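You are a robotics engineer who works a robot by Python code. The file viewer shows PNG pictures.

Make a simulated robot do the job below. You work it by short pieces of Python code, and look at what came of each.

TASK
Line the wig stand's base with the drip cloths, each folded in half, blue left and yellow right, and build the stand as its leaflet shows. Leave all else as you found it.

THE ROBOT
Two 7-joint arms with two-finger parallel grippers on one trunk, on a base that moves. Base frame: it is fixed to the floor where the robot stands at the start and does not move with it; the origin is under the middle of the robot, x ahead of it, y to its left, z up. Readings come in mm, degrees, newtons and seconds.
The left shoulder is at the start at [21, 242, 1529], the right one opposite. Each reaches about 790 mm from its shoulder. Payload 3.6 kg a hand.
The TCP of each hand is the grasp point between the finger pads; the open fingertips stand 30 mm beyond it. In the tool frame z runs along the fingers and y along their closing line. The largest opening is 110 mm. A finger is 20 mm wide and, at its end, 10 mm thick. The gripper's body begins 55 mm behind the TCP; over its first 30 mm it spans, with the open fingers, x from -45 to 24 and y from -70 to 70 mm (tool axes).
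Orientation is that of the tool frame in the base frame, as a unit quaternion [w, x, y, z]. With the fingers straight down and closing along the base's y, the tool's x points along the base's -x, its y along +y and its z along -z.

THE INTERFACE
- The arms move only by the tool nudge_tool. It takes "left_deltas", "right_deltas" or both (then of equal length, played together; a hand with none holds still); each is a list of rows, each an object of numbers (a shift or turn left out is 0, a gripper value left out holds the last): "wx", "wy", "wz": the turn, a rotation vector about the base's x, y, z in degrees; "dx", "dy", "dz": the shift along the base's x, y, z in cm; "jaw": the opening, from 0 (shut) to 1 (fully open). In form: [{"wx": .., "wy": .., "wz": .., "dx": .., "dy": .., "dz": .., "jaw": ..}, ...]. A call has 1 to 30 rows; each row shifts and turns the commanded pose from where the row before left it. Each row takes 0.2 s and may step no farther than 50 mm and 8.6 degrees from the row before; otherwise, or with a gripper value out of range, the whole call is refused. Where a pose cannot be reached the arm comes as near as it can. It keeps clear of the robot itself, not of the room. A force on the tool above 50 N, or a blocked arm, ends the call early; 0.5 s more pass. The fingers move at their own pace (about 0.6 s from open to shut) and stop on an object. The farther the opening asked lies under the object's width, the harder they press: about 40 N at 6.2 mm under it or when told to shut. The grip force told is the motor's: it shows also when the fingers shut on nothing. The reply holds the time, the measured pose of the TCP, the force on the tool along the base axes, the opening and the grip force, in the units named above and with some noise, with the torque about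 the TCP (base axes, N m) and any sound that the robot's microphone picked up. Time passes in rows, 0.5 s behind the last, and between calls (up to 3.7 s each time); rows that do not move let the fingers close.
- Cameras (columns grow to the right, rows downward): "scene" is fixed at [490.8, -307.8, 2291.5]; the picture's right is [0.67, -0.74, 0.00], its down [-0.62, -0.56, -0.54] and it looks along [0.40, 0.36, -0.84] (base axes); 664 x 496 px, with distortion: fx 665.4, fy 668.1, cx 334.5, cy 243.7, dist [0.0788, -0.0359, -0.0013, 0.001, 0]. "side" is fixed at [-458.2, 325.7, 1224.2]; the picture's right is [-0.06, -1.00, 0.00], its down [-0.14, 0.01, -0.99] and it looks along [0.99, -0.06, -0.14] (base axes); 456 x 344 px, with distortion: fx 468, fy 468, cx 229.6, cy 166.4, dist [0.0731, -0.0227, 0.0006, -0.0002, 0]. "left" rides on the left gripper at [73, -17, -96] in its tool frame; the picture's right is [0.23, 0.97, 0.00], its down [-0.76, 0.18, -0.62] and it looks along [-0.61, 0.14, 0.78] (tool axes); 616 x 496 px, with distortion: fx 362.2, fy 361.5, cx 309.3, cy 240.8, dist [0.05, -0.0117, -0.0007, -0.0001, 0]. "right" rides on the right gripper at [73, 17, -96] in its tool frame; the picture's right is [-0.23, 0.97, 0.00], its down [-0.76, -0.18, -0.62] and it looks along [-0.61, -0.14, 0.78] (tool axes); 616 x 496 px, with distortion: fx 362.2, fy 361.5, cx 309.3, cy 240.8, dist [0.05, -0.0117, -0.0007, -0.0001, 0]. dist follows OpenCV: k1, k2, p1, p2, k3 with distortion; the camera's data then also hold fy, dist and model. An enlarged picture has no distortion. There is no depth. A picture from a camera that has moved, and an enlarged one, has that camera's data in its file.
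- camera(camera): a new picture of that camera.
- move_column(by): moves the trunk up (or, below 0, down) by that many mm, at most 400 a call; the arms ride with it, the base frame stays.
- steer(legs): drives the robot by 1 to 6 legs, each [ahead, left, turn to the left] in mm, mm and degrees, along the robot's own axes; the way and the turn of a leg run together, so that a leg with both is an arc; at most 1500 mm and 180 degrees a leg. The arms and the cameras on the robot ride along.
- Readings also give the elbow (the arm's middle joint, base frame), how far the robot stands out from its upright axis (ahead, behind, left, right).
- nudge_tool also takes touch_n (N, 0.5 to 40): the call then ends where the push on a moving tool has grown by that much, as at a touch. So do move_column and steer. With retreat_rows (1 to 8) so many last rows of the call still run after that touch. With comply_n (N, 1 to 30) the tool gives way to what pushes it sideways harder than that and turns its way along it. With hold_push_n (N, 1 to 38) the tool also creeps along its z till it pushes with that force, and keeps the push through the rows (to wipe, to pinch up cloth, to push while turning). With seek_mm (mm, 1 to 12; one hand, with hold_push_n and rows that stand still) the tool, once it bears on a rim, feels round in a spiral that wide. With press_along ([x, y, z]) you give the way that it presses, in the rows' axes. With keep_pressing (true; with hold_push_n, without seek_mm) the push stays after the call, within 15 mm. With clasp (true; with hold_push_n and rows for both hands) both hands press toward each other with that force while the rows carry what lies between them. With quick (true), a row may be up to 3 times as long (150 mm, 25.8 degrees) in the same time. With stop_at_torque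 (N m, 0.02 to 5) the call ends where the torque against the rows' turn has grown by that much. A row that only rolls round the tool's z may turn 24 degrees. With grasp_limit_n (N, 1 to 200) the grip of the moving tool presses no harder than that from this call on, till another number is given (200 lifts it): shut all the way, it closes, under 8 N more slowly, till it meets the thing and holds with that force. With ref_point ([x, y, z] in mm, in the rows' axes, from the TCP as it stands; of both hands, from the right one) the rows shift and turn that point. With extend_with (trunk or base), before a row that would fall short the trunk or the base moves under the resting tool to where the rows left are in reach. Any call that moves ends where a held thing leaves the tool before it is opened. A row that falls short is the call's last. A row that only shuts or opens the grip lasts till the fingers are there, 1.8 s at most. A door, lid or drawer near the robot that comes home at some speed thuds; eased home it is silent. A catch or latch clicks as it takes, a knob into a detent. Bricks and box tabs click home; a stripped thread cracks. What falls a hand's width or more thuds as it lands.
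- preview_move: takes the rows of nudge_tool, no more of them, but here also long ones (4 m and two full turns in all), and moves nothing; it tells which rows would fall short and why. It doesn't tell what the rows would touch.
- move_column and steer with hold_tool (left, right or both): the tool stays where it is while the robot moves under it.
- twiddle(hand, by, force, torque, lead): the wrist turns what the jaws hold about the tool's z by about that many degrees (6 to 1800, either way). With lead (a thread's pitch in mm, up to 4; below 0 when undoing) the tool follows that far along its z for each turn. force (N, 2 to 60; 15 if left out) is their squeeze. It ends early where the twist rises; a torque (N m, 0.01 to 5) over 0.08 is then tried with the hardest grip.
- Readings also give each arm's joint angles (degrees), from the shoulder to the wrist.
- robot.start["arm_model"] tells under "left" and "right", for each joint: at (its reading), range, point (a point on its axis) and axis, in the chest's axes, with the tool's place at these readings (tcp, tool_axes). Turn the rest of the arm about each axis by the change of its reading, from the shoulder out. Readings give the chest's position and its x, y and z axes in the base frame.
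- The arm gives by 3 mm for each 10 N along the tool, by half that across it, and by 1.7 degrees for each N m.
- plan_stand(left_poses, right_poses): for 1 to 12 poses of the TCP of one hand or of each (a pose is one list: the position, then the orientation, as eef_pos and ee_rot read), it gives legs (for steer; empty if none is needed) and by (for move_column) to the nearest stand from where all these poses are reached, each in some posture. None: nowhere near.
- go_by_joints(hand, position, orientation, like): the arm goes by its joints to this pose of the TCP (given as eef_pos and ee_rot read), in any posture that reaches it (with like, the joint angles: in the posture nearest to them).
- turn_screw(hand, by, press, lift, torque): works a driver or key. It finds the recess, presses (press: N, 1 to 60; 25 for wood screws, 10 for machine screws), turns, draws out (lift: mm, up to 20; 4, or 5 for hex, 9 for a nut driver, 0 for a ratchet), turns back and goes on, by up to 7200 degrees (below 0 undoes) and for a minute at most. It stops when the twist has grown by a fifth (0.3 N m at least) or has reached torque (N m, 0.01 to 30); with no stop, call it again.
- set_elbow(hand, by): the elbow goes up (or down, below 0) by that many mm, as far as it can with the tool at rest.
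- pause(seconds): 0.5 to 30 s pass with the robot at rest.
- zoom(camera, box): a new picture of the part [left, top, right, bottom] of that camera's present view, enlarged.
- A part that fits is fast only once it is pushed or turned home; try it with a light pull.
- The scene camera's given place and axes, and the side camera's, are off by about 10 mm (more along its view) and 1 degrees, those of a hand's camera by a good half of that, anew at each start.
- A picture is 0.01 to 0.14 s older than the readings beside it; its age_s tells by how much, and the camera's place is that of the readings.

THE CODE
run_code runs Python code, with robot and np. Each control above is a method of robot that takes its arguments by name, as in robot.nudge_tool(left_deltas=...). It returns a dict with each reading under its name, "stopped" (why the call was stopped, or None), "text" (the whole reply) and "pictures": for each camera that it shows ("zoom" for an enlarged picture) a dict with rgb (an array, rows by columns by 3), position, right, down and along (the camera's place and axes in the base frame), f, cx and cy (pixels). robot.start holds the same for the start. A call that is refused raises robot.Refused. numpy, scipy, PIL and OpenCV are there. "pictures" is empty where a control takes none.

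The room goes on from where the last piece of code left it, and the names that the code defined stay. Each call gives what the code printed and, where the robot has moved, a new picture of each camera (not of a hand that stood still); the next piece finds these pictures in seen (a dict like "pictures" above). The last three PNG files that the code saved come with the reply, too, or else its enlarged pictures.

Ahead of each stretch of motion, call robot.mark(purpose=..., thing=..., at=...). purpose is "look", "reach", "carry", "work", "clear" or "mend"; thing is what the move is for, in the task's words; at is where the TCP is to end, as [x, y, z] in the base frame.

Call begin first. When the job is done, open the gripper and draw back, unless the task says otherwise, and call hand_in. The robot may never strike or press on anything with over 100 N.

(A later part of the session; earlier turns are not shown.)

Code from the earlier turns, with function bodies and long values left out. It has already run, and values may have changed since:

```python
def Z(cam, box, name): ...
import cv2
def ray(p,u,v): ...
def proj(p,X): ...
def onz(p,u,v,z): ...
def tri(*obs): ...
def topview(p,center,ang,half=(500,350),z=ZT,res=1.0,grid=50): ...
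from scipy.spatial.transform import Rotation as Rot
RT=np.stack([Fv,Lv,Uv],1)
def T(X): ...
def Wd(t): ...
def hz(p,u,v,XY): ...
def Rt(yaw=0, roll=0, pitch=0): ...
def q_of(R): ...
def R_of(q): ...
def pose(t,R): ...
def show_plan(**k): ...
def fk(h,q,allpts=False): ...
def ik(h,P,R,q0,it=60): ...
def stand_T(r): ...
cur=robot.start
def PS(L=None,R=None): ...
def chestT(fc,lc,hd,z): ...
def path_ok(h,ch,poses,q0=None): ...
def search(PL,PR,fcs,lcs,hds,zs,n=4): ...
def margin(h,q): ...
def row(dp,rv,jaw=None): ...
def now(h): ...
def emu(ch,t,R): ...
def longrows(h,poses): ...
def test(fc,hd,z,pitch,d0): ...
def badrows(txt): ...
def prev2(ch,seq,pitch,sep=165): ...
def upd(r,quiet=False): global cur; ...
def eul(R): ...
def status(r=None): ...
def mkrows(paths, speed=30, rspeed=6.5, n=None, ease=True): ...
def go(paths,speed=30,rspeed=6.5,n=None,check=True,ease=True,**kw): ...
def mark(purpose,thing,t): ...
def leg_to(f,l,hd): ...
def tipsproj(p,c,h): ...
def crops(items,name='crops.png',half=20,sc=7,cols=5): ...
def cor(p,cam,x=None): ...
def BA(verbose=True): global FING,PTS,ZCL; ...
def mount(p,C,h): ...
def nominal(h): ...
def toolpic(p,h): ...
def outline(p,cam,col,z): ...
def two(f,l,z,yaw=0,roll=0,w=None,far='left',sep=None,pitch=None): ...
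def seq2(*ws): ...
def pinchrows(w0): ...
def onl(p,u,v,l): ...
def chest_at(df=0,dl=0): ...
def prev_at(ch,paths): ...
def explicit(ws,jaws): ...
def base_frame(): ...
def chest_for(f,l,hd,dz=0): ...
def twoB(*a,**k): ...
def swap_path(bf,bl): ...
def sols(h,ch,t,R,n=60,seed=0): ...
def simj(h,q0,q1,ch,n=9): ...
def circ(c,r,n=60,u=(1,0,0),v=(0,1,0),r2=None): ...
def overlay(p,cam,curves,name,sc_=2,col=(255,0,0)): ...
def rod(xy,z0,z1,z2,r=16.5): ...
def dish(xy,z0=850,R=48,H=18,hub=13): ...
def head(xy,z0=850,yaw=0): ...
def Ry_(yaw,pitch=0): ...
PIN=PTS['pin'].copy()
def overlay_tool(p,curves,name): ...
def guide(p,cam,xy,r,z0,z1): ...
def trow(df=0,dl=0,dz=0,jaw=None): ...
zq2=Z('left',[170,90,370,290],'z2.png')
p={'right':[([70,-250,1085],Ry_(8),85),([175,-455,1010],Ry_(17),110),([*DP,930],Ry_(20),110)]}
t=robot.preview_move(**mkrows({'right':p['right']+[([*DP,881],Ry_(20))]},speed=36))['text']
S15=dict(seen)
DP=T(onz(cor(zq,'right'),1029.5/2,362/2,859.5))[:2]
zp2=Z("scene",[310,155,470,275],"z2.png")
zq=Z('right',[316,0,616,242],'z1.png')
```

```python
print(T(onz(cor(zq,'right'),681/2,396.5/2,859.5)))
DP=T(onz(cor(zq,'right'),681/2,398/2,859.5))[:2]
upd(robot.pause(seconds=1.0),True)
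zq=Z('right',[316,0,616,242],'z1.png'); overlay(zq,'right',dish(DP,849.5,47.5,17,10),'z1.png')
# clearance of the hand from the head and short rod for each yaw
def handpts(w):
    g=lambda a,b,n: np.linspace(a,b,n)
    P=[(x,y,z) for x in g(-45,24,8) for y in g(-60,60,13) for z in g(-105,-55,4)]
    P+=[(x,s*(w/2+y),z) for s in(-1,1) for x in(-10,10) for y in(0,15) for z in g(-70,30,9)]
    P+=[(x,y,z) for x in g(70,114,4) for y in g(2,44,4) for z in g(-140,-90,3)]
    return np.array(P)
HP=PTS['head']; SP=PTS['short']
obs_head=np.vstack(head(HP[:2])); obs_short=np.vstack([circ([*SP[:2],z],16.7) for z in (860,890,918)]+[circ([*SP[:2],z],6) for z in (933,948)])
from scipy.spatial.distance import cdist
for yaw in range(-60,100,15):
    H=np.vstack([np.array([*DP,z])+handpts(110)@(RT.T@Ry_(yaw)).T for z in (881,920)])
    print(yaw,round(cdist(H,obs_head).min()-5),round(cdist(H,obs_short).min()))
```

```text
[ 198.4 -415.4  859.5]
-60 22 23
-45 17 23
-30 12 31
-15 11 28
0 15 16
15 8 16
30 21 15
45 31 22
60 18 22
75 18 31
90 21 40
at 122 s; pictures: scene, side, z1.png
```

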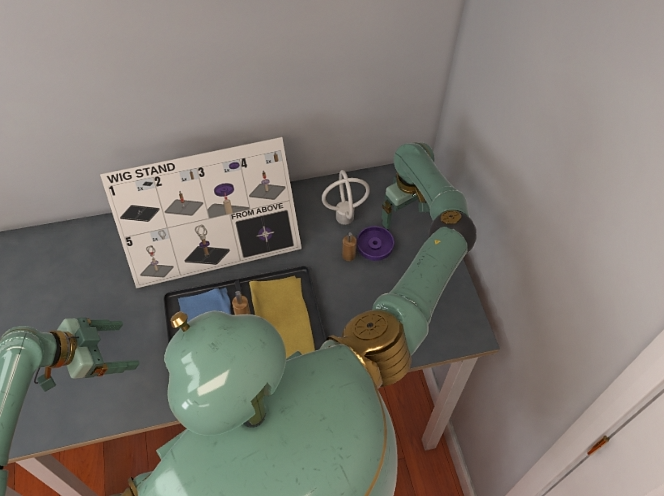

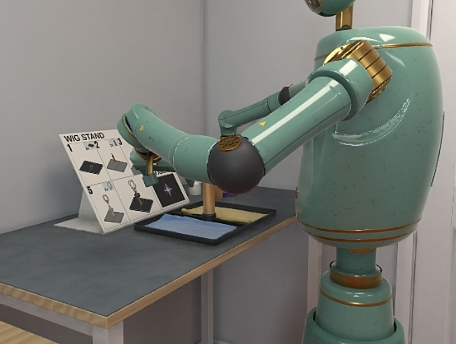

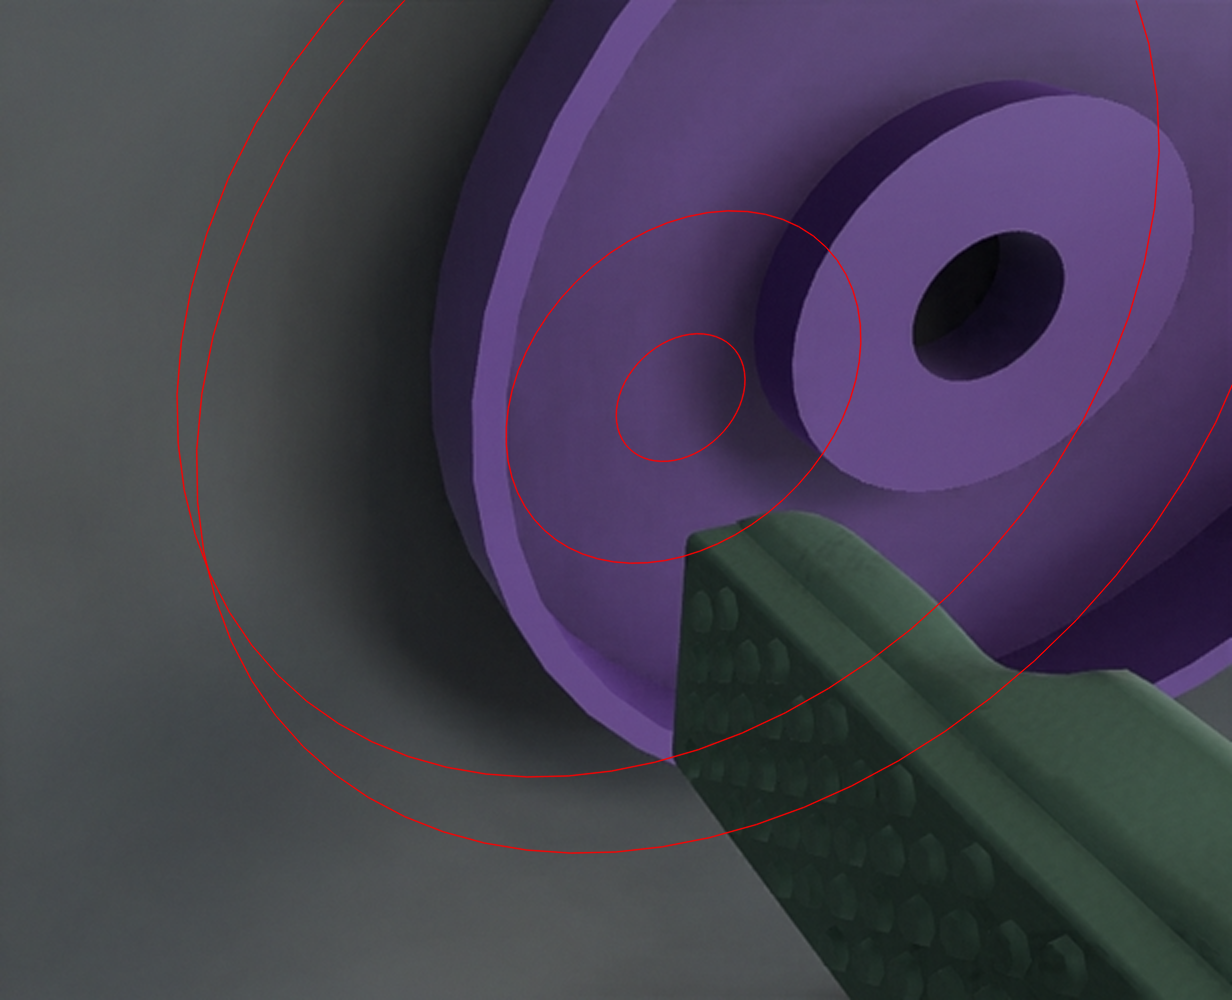

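```python
def holepos():
    z=robot.zoom(camera='right',box=[316,0,616,242])['pictures']['zoom']
    g=cv2.GaussianBlur(z['rgb'],(5,5),0).astype(int); hub=((g[...,2]>118)&(g[...,2]-g[...,1]>40)).astype(np.uint8)
    n,lab,st,ce=cv2.connectedComponentsWithStats(1-hub); best=None
    for i in range(1,n):
        x,y,w,h,a=st[i]
        if 2000<a<8000 and x>0 and y>0 and x+w<g.shape[1] and g[lab==i].mean()<50: best=ce[i]
    return (None if best is None else T(onz(cor(z,'right'),*best,859.5))),z
print(T(onz(cor(zq,'right'),988/2,306/2,859.5)))
print(holepos()[0])
upd(robot.pause(seconds=1.0),True); P_,zq=holepos(); print(P_)
DP=P_[:2]; overlay(zq,'right',dish(DP,849.5,47.5,17,10),'z1.png')
zp2=Z("scene",[310,155,470,275],"z2.png")
overlay(zp2,'scene',rod(PTS['short'][:2],849.5,918,948)+dish(DP,849.5,47.5,17,10)+head(PTS['head'][:2]),'z2.png')
for yaw in range(-105,130,15):
    H=np.vstack([np.array([*DP,z])+handpts(110)@(RT.T@Ry_(yaw)).T for z in (881,900,920)])
    print(yaw,round(cdist(H,obs_head).min()-5),round(cdist(H,obs_short).min()))
```

```text
[ 186.7 -390.2  859.5]
[ 186.7 -390.3  859.5]
[ 186.7 -390.3  859.5]
-105 -1 31
-90 12 26
-75 11 23
-60 3 23
-45 0 23
-30 -1 20
-15 1 6
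0 0 1
15 10 1
30 19 3
45 22 3
60 21 5
75 15 16
90 5 21
105 0 22
120 4 20
at 123 s; pictures: scene, side, z1.png, z2.png
```

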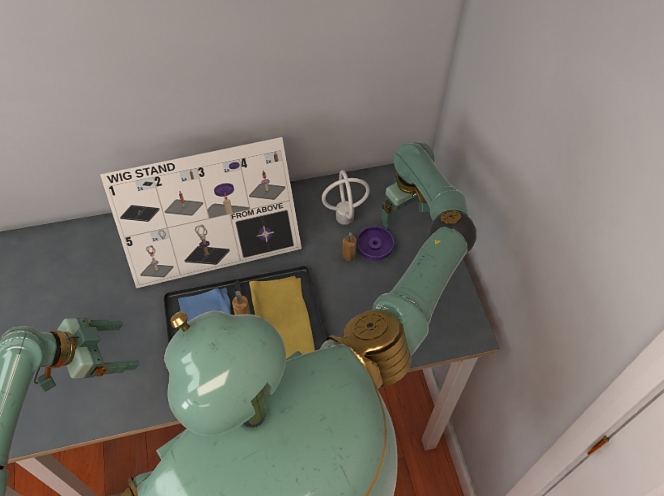

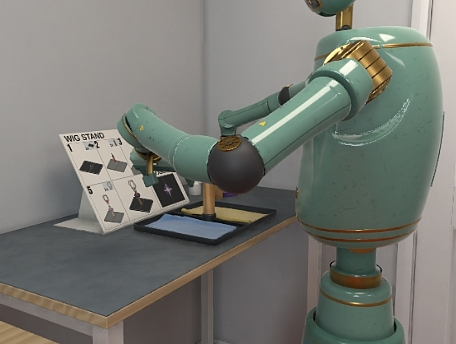

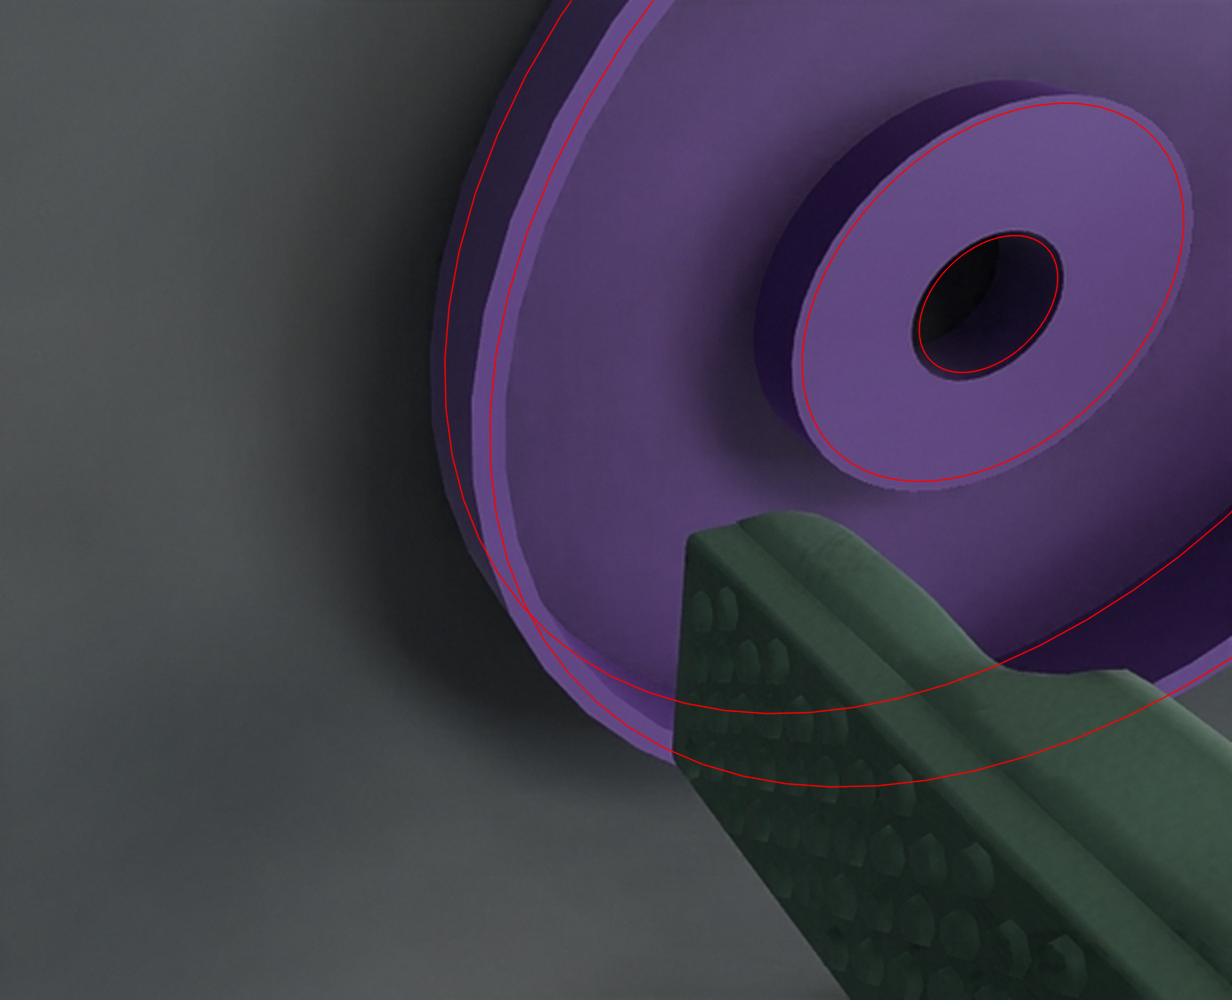

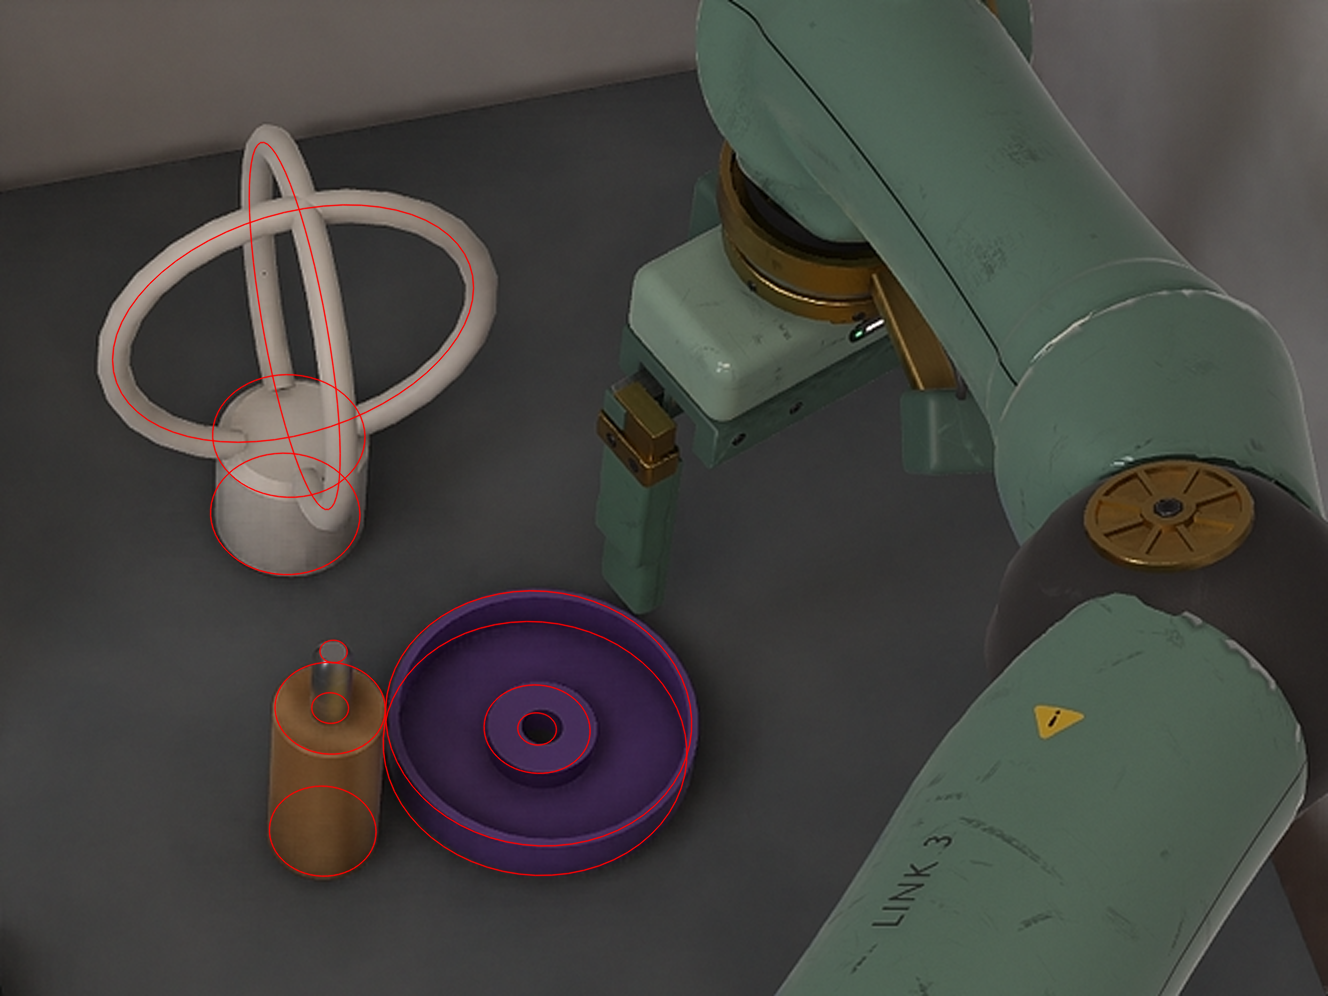

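```python
DP=np.array([186.3,-390.8])
def clearance(rows,w,obs,extra=None):
    p,R=now('right'); out=[]
    hp=handpts(w) if extra is None else np.vstack([handpts(w),extra])
    for r_ in rows['right_deltas']:
        for k in range(2):
            p=p+np.array([r_['dx'],r_['dy'],r_['dz']])*5; R=Rot.from_rotvec(np.array([r_['wx'],r_['wy'],r_['wz']])/2,degrees=True).as_matrix()@R
            H=T(p+hp@R.T); out.append([cdist(H,o).min() for o in obs])
    return np.array(out).min(0)
p={'right':[([190,-440,922],Ry_(62),110),([*DP,906],Ry_(73),110)]}
print(clearance(mkrows({'right':p['right']+[([*DP,882],Ry_(73),110)]},speed=10,rspeed=3),110,[obs_head,obs_short]))
mark('reach','purple dish of the wig stand',[*DP,906])
go(p,speed=20)
zq=Z('right',[100,0,530,345],'z1.png'); overlay(zq,'right',dish(DP,849.5,48.5,17,10),'z1.png')
zp2=Z("scene",[310,155,470,275],"z2.png")
```

```text
[21.8 14.8]
left T [ -46.1  233.9 1036. ] rpy [-47.  -11.6 -79.9] F [-0.7 -0.6 -0.7] w 88.8 g 0.0
right T [ 188.5 -392.9  903.7] rpy [-0.2  0.1 73.3] F [0.4 0.1 0. ] w 107.0 g 0.2
base [-417.2  -47.2] 24.5 chest [-385.8  -30.9 1264.2] t 125.7
  > right joints allow a turn about the tool's z of: [200.0, -140.0]
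at 126 s; pictures: scene, right, side, z1.png, z2.png
```

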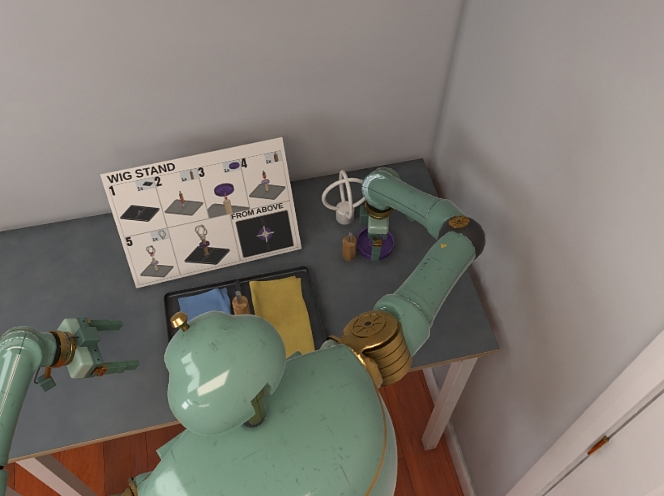

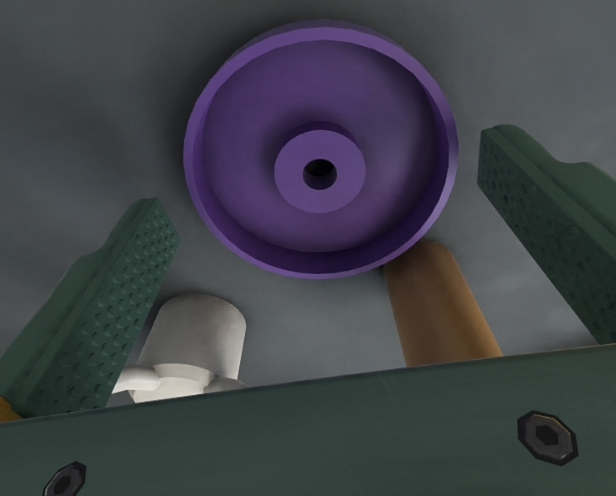

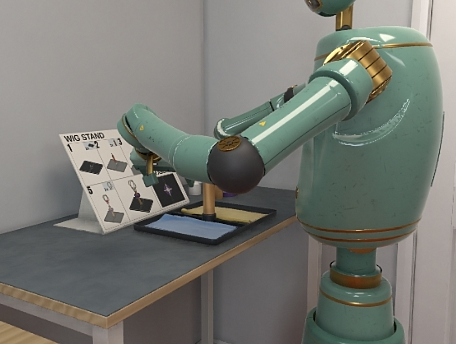

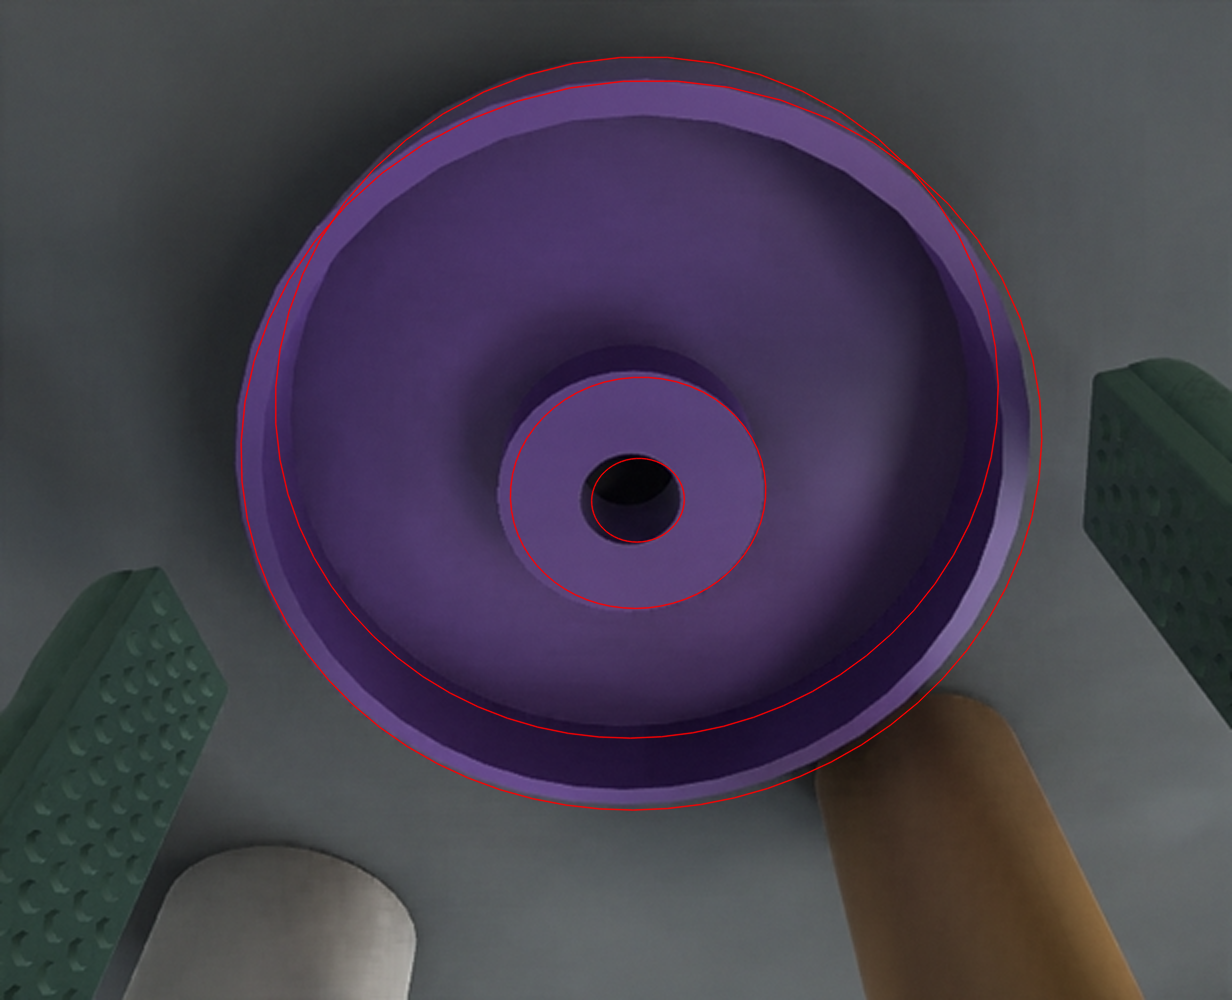

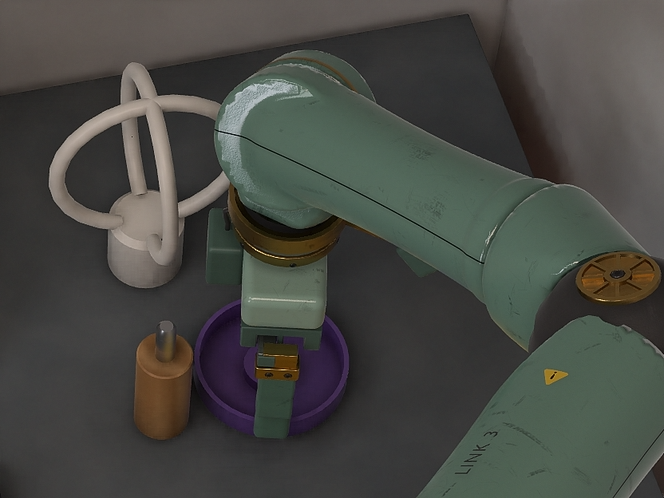

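```python
mark('reach','purple dish of the wig stand',[187,-391,883])
upd(robot.nudge_tool(right_deltas=[trow(-0.6,0.6,-7),trow(-0.5,0.6,-9),trow(dz=-4.5),trow(),trow(jaw=101/110),trow(jaw=0)]))
G2=T(now('right')[0])
zq=Z('right',[100,0,530,345],'z1.png'); d=G2[2]-849.5
overlay_tool(zq,[circ([0,0,d-17],48.2),circ([0,0,d-10],6.5),circ([0,0,d-10],17.2)],'z1.png')
```

```text
left T [ -46.1  233.9 1036. ] rpy [-47.  -11.6 -79.8] F [ 0.1 -1.4  0.4] w 88.8 g 0.1
right T [ 186.3 -391.5  884.1] rpy [-0.2  0.1 73.1] F [0.1 0.7 0.6] w 94.4 g 39.6
base [-417.2  -47.2] 24.5 chest [-385.8  -30.9 1264.2] t 128.0
  > right joints allow a turn about the tool's z of: [200.0, -140.0]
at 128 s; pictures: scene, right, side, z1.png
```

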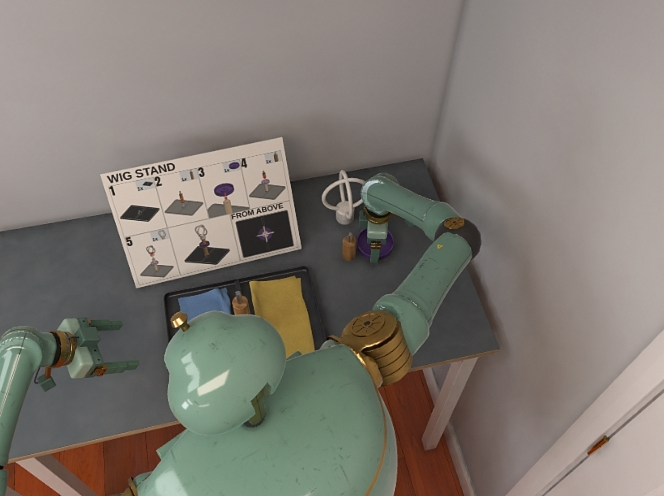

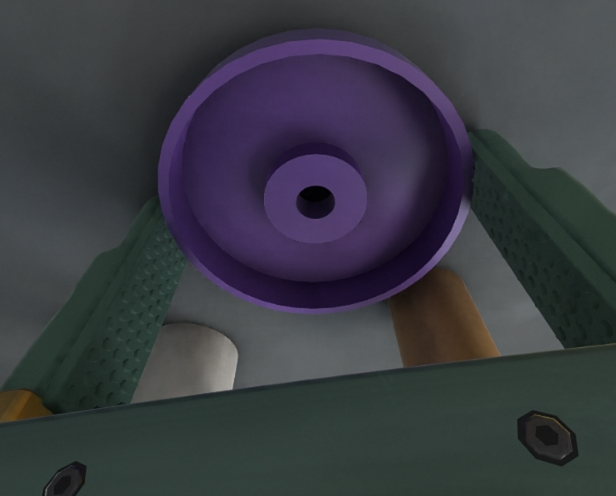

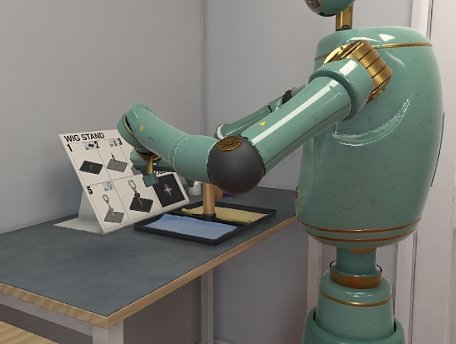

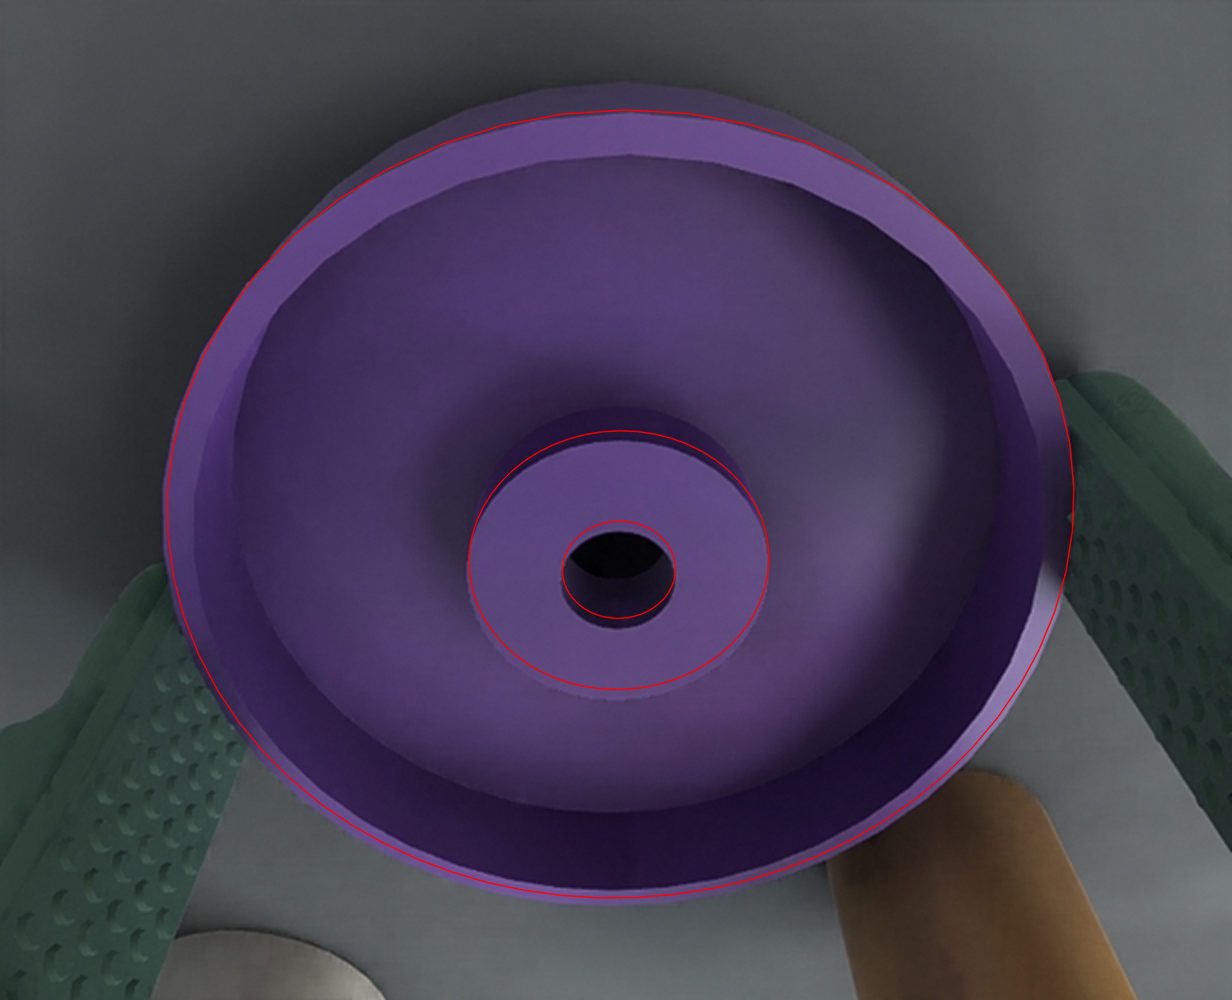

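```python
P2=np.array([16.8,-26.8])
p={'right':[([183,-400,925],Ry_(73),None),([155,-395,1010],Ry_(73),None),([70,-230,1092],Ry_(73),None),([22,-48,1096],Ry_(73),None),([*P2,1081],Ry_(73),None)]}
obs_stand=np.vstack([circ([*P2,z],6) for z in (1020,1030,1041)])
print(clearance(mkrows(p,speed=20),95,[obs_head,obs_short,obs_stand],np.vstack([circ([0,0,34],48.5),circ([0,0,17],48.5),circ([0,0,34],25)])))
mark('carry','purple dish of the wig stand',[*P2,1081])
go(p,speed=32)
zq2=Z('left',[190,170,330,283],'z2.png')
overlay(zq2,'left',guide(zq2,'left',P2,6,1000,1041)+guide(zq2,'left',P2,48.3,1047,1064),'z2.png')
zq=Z('right',[100,0,530,345],'z1.png'); overlay(zq,'right',dish(P2,1047,48.3,17,11.5),'z1.png')
```

```text
[23.6 12.5 17.1]
left T [ -46.1  234.  1035.9] rpy [-47.  -11.6 -79.9] F [-0.5 -0.1 -0.2] w 88.8 g 0.2
right T [  17.   -25.7 1079.6] rpy [ 0.2  0.1 73.2] F [ 0.1 -0.4  0. ] w 94.4 g 40.2
base [-417.2  -47.2] 24.5 chest [-385.7  -30.8 1264.1] t 132.2
  > right joints allow a turn about the tool's z of: [140.0, -270.0]
at 132 s; pictures: scene, right, side, z2.png, z1.png
```

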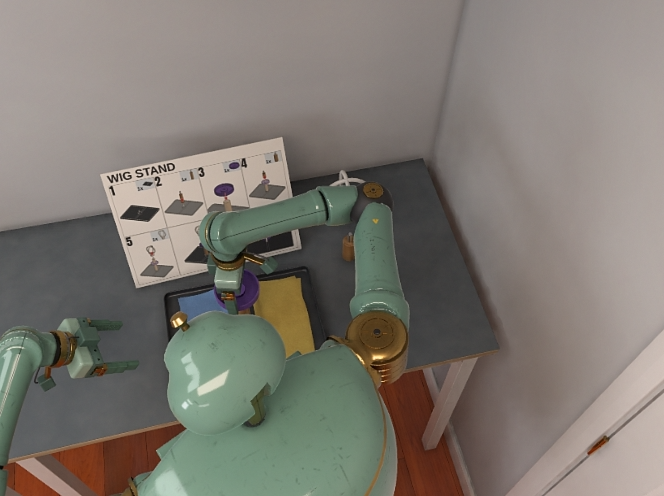

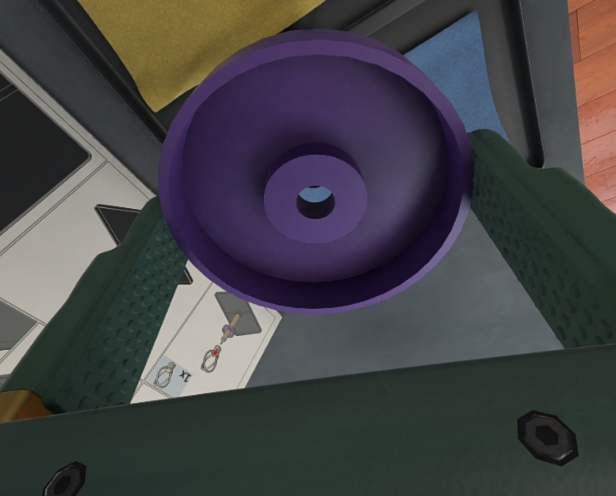

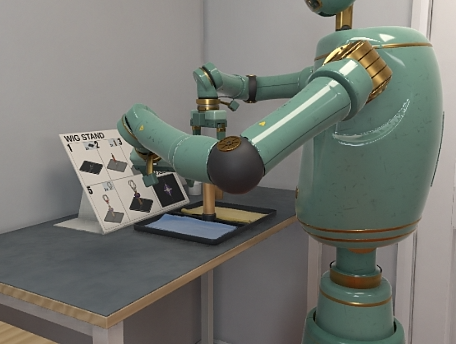

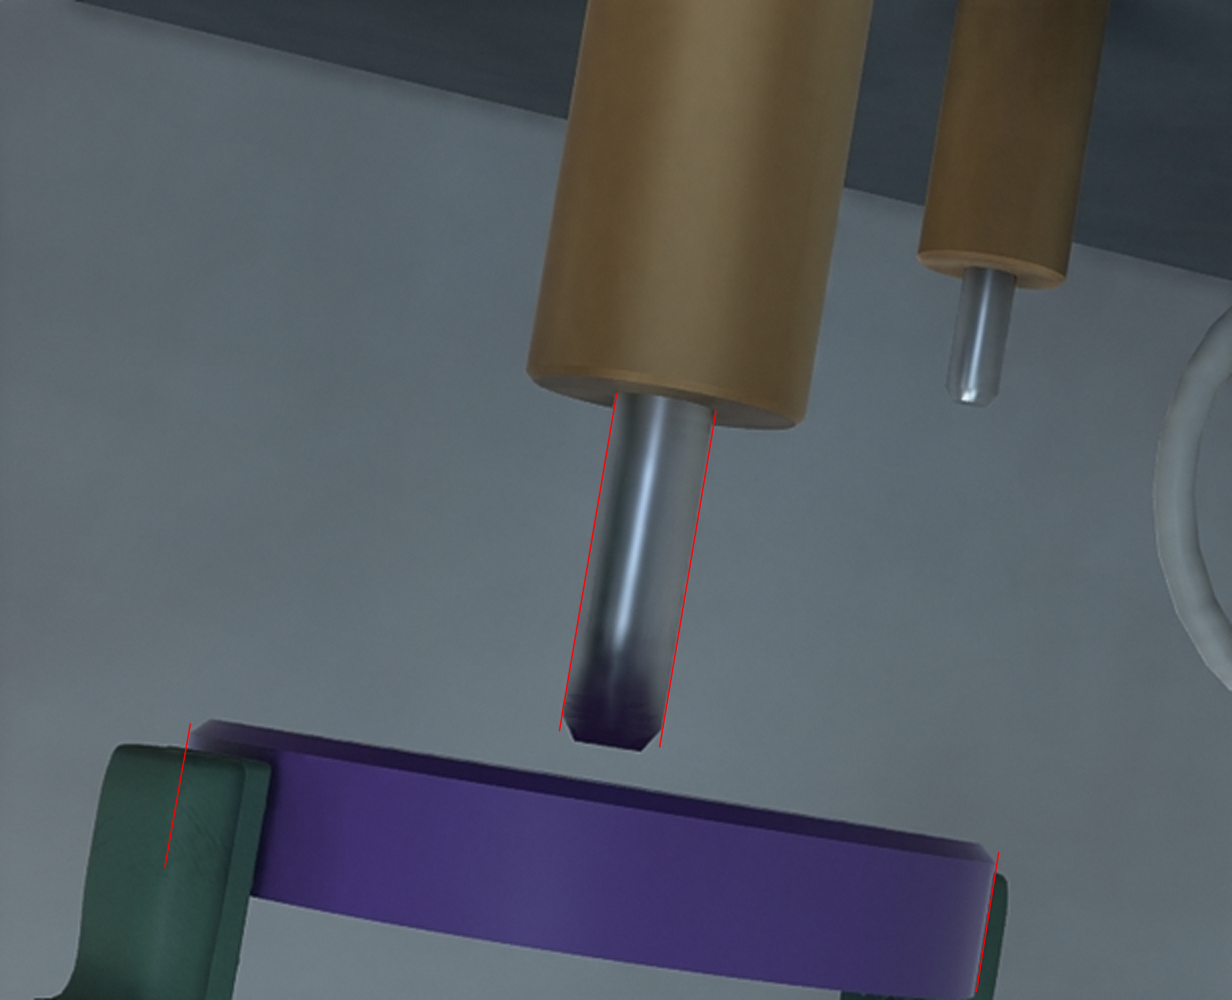

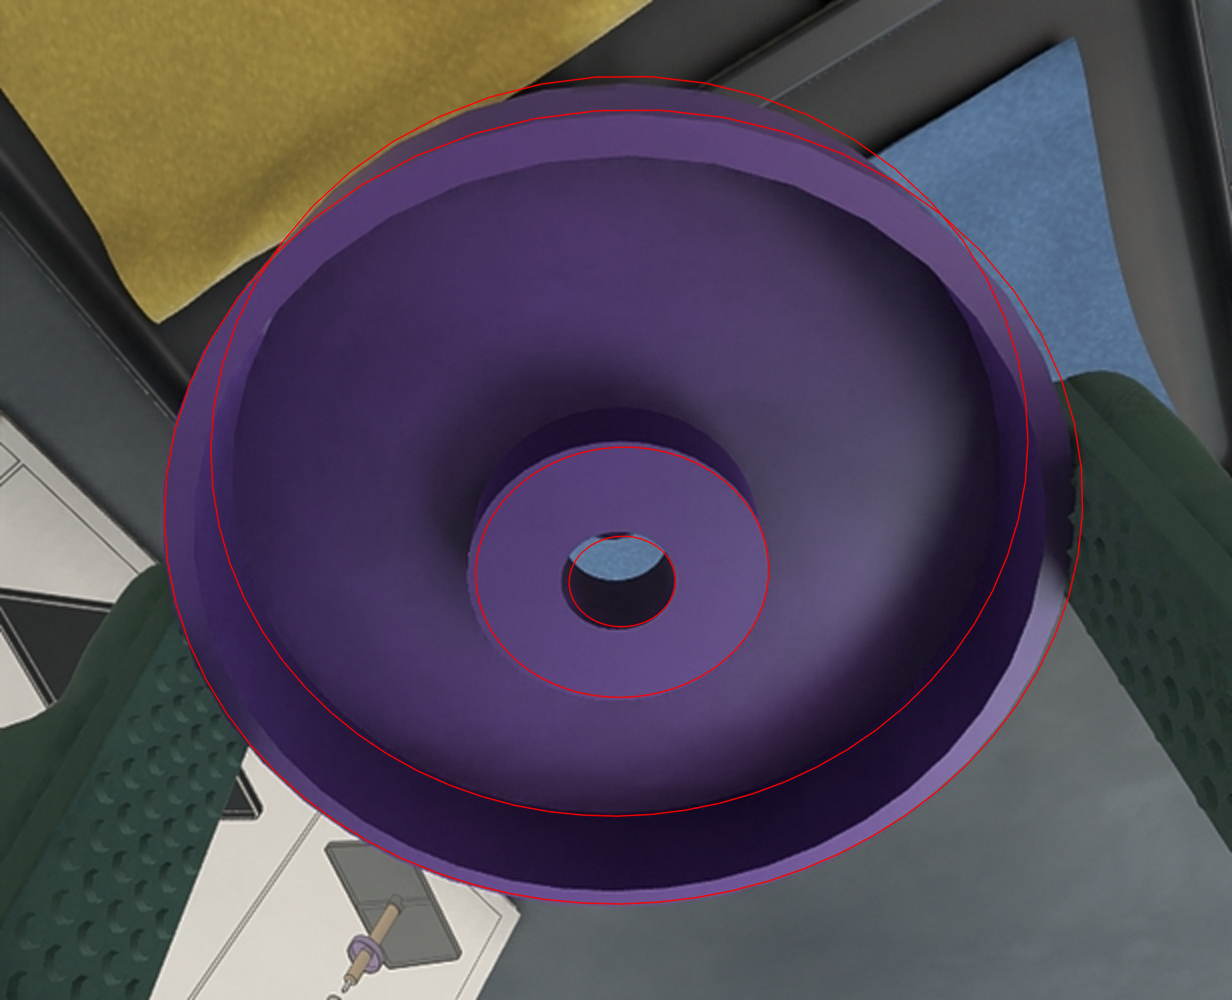

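```python
mark('carry','purple dish of the wig stand',[*P2,1033])
upd(robot.nudge_tool(right_deltas=[trow(0,-0.5,-3),trow(dz=-3),trow(dz=-3)]+[trow(dz=-5)]*7+[trow(dz=-2.5)]*4,touch_n=5))
zq2=Z('left',[190,150,330,263],'z2.png')
```

```text
STOPPED: stopped in row 14 (right hand): the force on the tool changed by as much as was asked; the commanded pose now lies on the row's line, as far along as the tool got
left T [ -46.5  234.  1036. ] rpy [-47.  -11.6 -79.9] F [-0.5 -0.5 -0.3] w 88.8 g 0.2
right T [  17.4  -27.2 1032.1] rpy [ 0.2  0.1 73.2] F [ 0.  -0.2  1.5] w 94.4 g 40.1
base [-417.2  -47.2] 24.5 chest [-386.1  -30.8 1264.2] t 135.5
  > right joints allow a turn about the tool's z of: [120.0, -260.0]
  > stopped in row 14 (right hand): the force on the tool changed by as much as was asked; the commanded pose now lies on the row's line, as far along as the tool got
at 135 s; pictures: scene, right, side, z2.png
```

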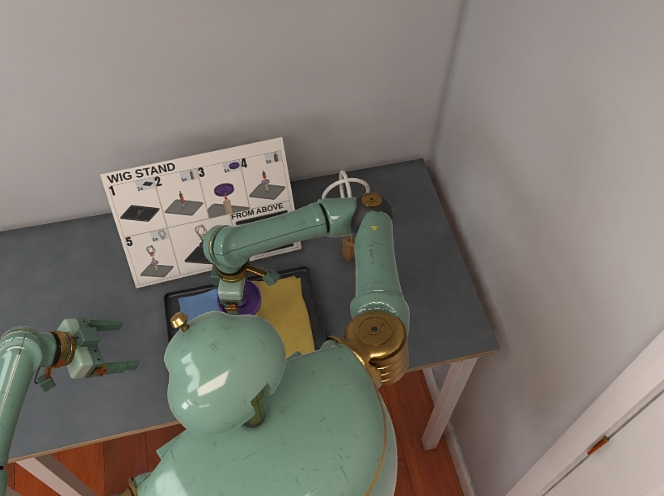

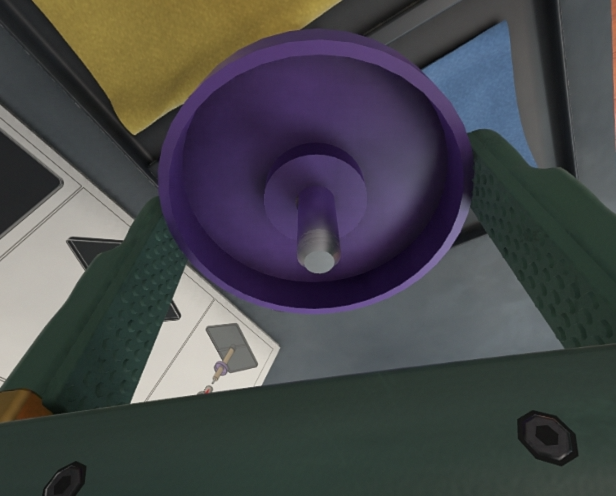

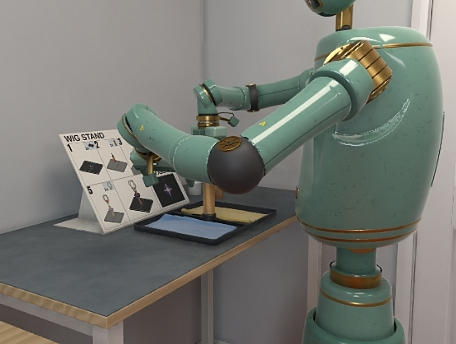

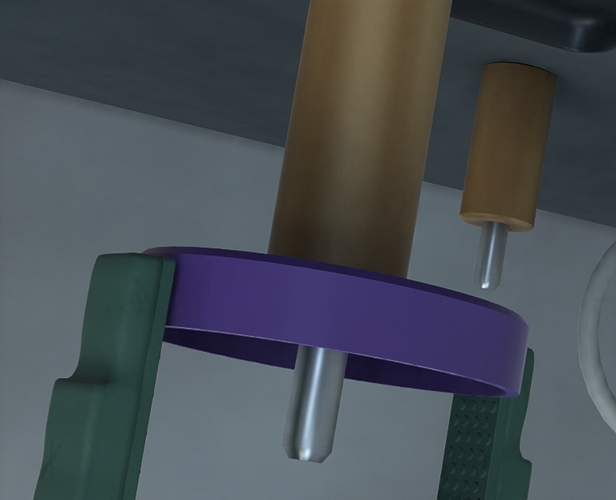

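```python
obs_leaf=np.array([[205+t*160,l,852+t*260] for t in np.linspace(0,1,20) for l in (-205,-150,-100)])
for yaw in range(-45,200,15):
    o=[]
    for z0 in (908,920):
        H=np.vstack([np.array([*SP[:2],z])+handpts(56)@(RT.T@Ry_(yaw)).T for z in (z0,z0+20,z0+45)])
        o+=[round(cdist(H,obs_head).min()-5),round(cdist(H,obs_leaf).min())]
    print(yaw,o)
```

```text
-45 [9, 79, 11, 81]
-30 [15, 77, 17, 80]
-15 [17, 76, 20, 79]
0 [14, 72, 17, 76]
15 [8, 77, 11, 82]
30 [-2, 88, 1, 93]
45 [-2, 98, -3, 102]
60 [0, 99, 4, 103]
75 [3, 89, 7, 92]
90 [1, 77, 5, 80]
105 [5, 72, 6, 76]
120 [19, 76, 20, 81]
135 [29, 79, 31, 81]
150 [18, 77, 23, 80]
165 [4, 78, 7, 80]
180 [-1, 78, 1, 81]
195 [-2, 81, 1, 85]
at 135 s; pictures: none, as the robot has not moved
```

```python
mark('clear','purple dish of the wig stand',[*P2,1075])
upd(robot.nudge_tool(right_deltas=[trow(jaw=1.0)]),True)
p={'right':[([17.4,-27.5,1065],Ry_(73),110),([25,-70,1098],Ry_(62),100),([110,-260,1060],Ry_(5),62),([*SP[:2],988],Ry_(-15),56)]}
obs_stand=np.vstack([circ([*P2,z],6) for z in (1020,1030,1041)]+[circ([*P2,1015],48.5)])
print(clearance(mkrows(p,speed=20),110,[obs_head,obs_short,obs_stand]))
mark('reach','short rod of the wig stand',[*SP[:2],988])
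go(p,speed=32,rspeed=7)
zq=Z('right',[200,25,430,210],'z1.png'); overlay(zq,'right',rod(SP[:2],849.5,918,948,16.7),'z1.png')
```

```text
[65.  50.   7.1]
left T [ -46.3  234.1 1036. ] rpy [-47.  -11.6 -79.9] F [-0.2  0.7  0.4] w 88.8 g 0.1
right T [ 171.1 -320.7  988. ] rpy [ -0.3  -0.1 -15.1] F [ 0.3 -0.3 -0.3] w 56.1 g 0.1
base [-417.2  -47.2] 24.5 chest [-385.9  -30.9 1264.2] t 139.7
  > right joints allow a turn about the tool's z of: [90.0, -250.0]
at 140 s; pictures: scene, right, side, z1.png
```

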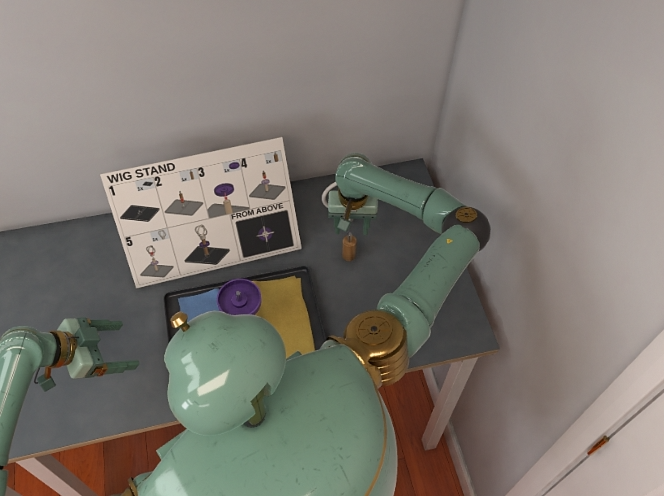

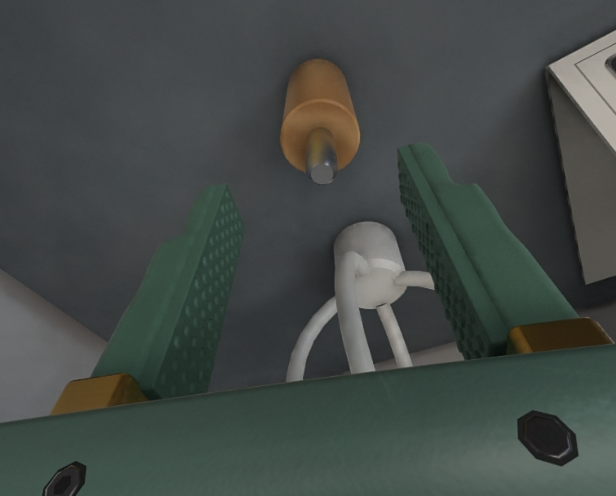

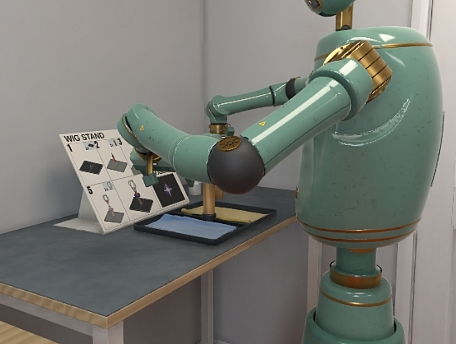

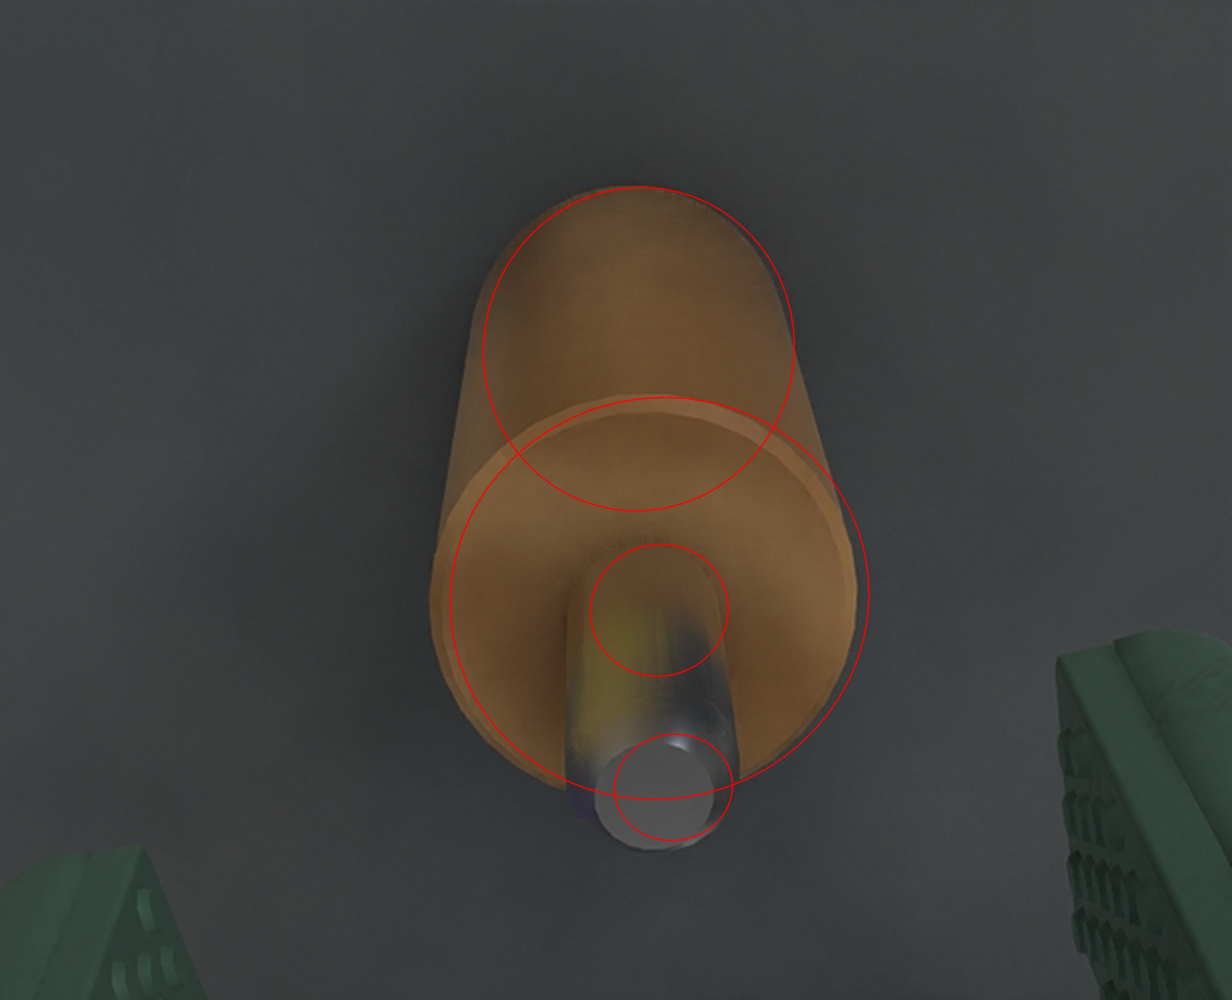

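```python
q=cor(toolpic(zq,'right'),'right'); o,d=ray(q,644/2,600/2); X=o+d*((988-918)-o[2])/d[2]; off=(now('right')[1]@X)@RT; print(X,off)
mark('reach','short rod of the wig stand',[171,-319,916])
upd(robot.nudge_tool(right_deltas=[trow(off[0]/2,off[1]/2,-14),trow(off[0]/2,off[1]/2,-25),trow(dz=-23),trow(dz=-10),trow(jaw=46/110),trow(jaw=36/110),trow(jaw=0)]))
G3=T(now('right')[0]); d3=G3[2]-849.5
if 30<cur['right_width']<36:
    p={'right':[([160,-316,965],Ry_(-15),None),([85,-200,1105],Ry_(-8),None),([24,-45,1130],Ry_(0),None),([*P2,1047.5+d3],Ry_(0),None)]}
    print(clearance(mkrows(p,speed=20),33,[obs_head,obs_stand],np.vstack([circ([0,0,d3],17),circ([0,0,d3],6)])))
    mark('carry','short rod of the wig stand',[*P2,1047.5+d3])
    go(p,speed=32)
    zq2=Z('left',[190,170,330,283],'z2.png')
    overlay(zq2,'left',guide(zq2,'left',P2,6,1015,1041)+guide(zq2,'left',P2,17,1047,1100),'z2.png')
    zq=Z('right',[170,0,470,310],'z1.png'); overlay(zq,'right',dish(P2,998.5,48.3,17,11.5)[1:2]+rod(P2,1047.5,1116,1146,16.9)[:2],'z1.png')
```

```text
[ 2.1  3.5 70. ] [ -1.    3.5 -70. ]
left T [ -46.1  233.9 1035.9] rpy [-47.  -11.6 -79.8] F [ 0.1 -0.3 -0.7] w 88.8 g 0.1
right T [ 167.8 -315.3  916. ] rpy [ -0.4   0.3 -15.1] F [ 1.   0.9 -0.6] w 33.1 g 40.1
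base [-417.2  -47.2] 24.5 chest [-385.8  -30.9 1264.1] t 141.9
  > right joints allow a turn about the tool's z of: [90.0, -250.0]
[29.5  6.5]
left T [ -46.1  234.  1036. ] rpy [-47.  -11.6 -79.9] F [ 0.3 -0.5 -0.4] w 88.8 g 0.1
right T [  18.7  -26.2 1115.1] rpy [ 0.2 -0.4 -0. ] F [-0.2  0.1 -0.6] w 33.1 g 40.3
base [-417.2  -47.2] 24.5 chest [-385.8  -30.9 1264.3] t 145.4
  > right joints allow a turn about the tool's z of: [70.0, -340.0]
at 145 s; pictures: scene, right, side, z2.png, z1.png
```

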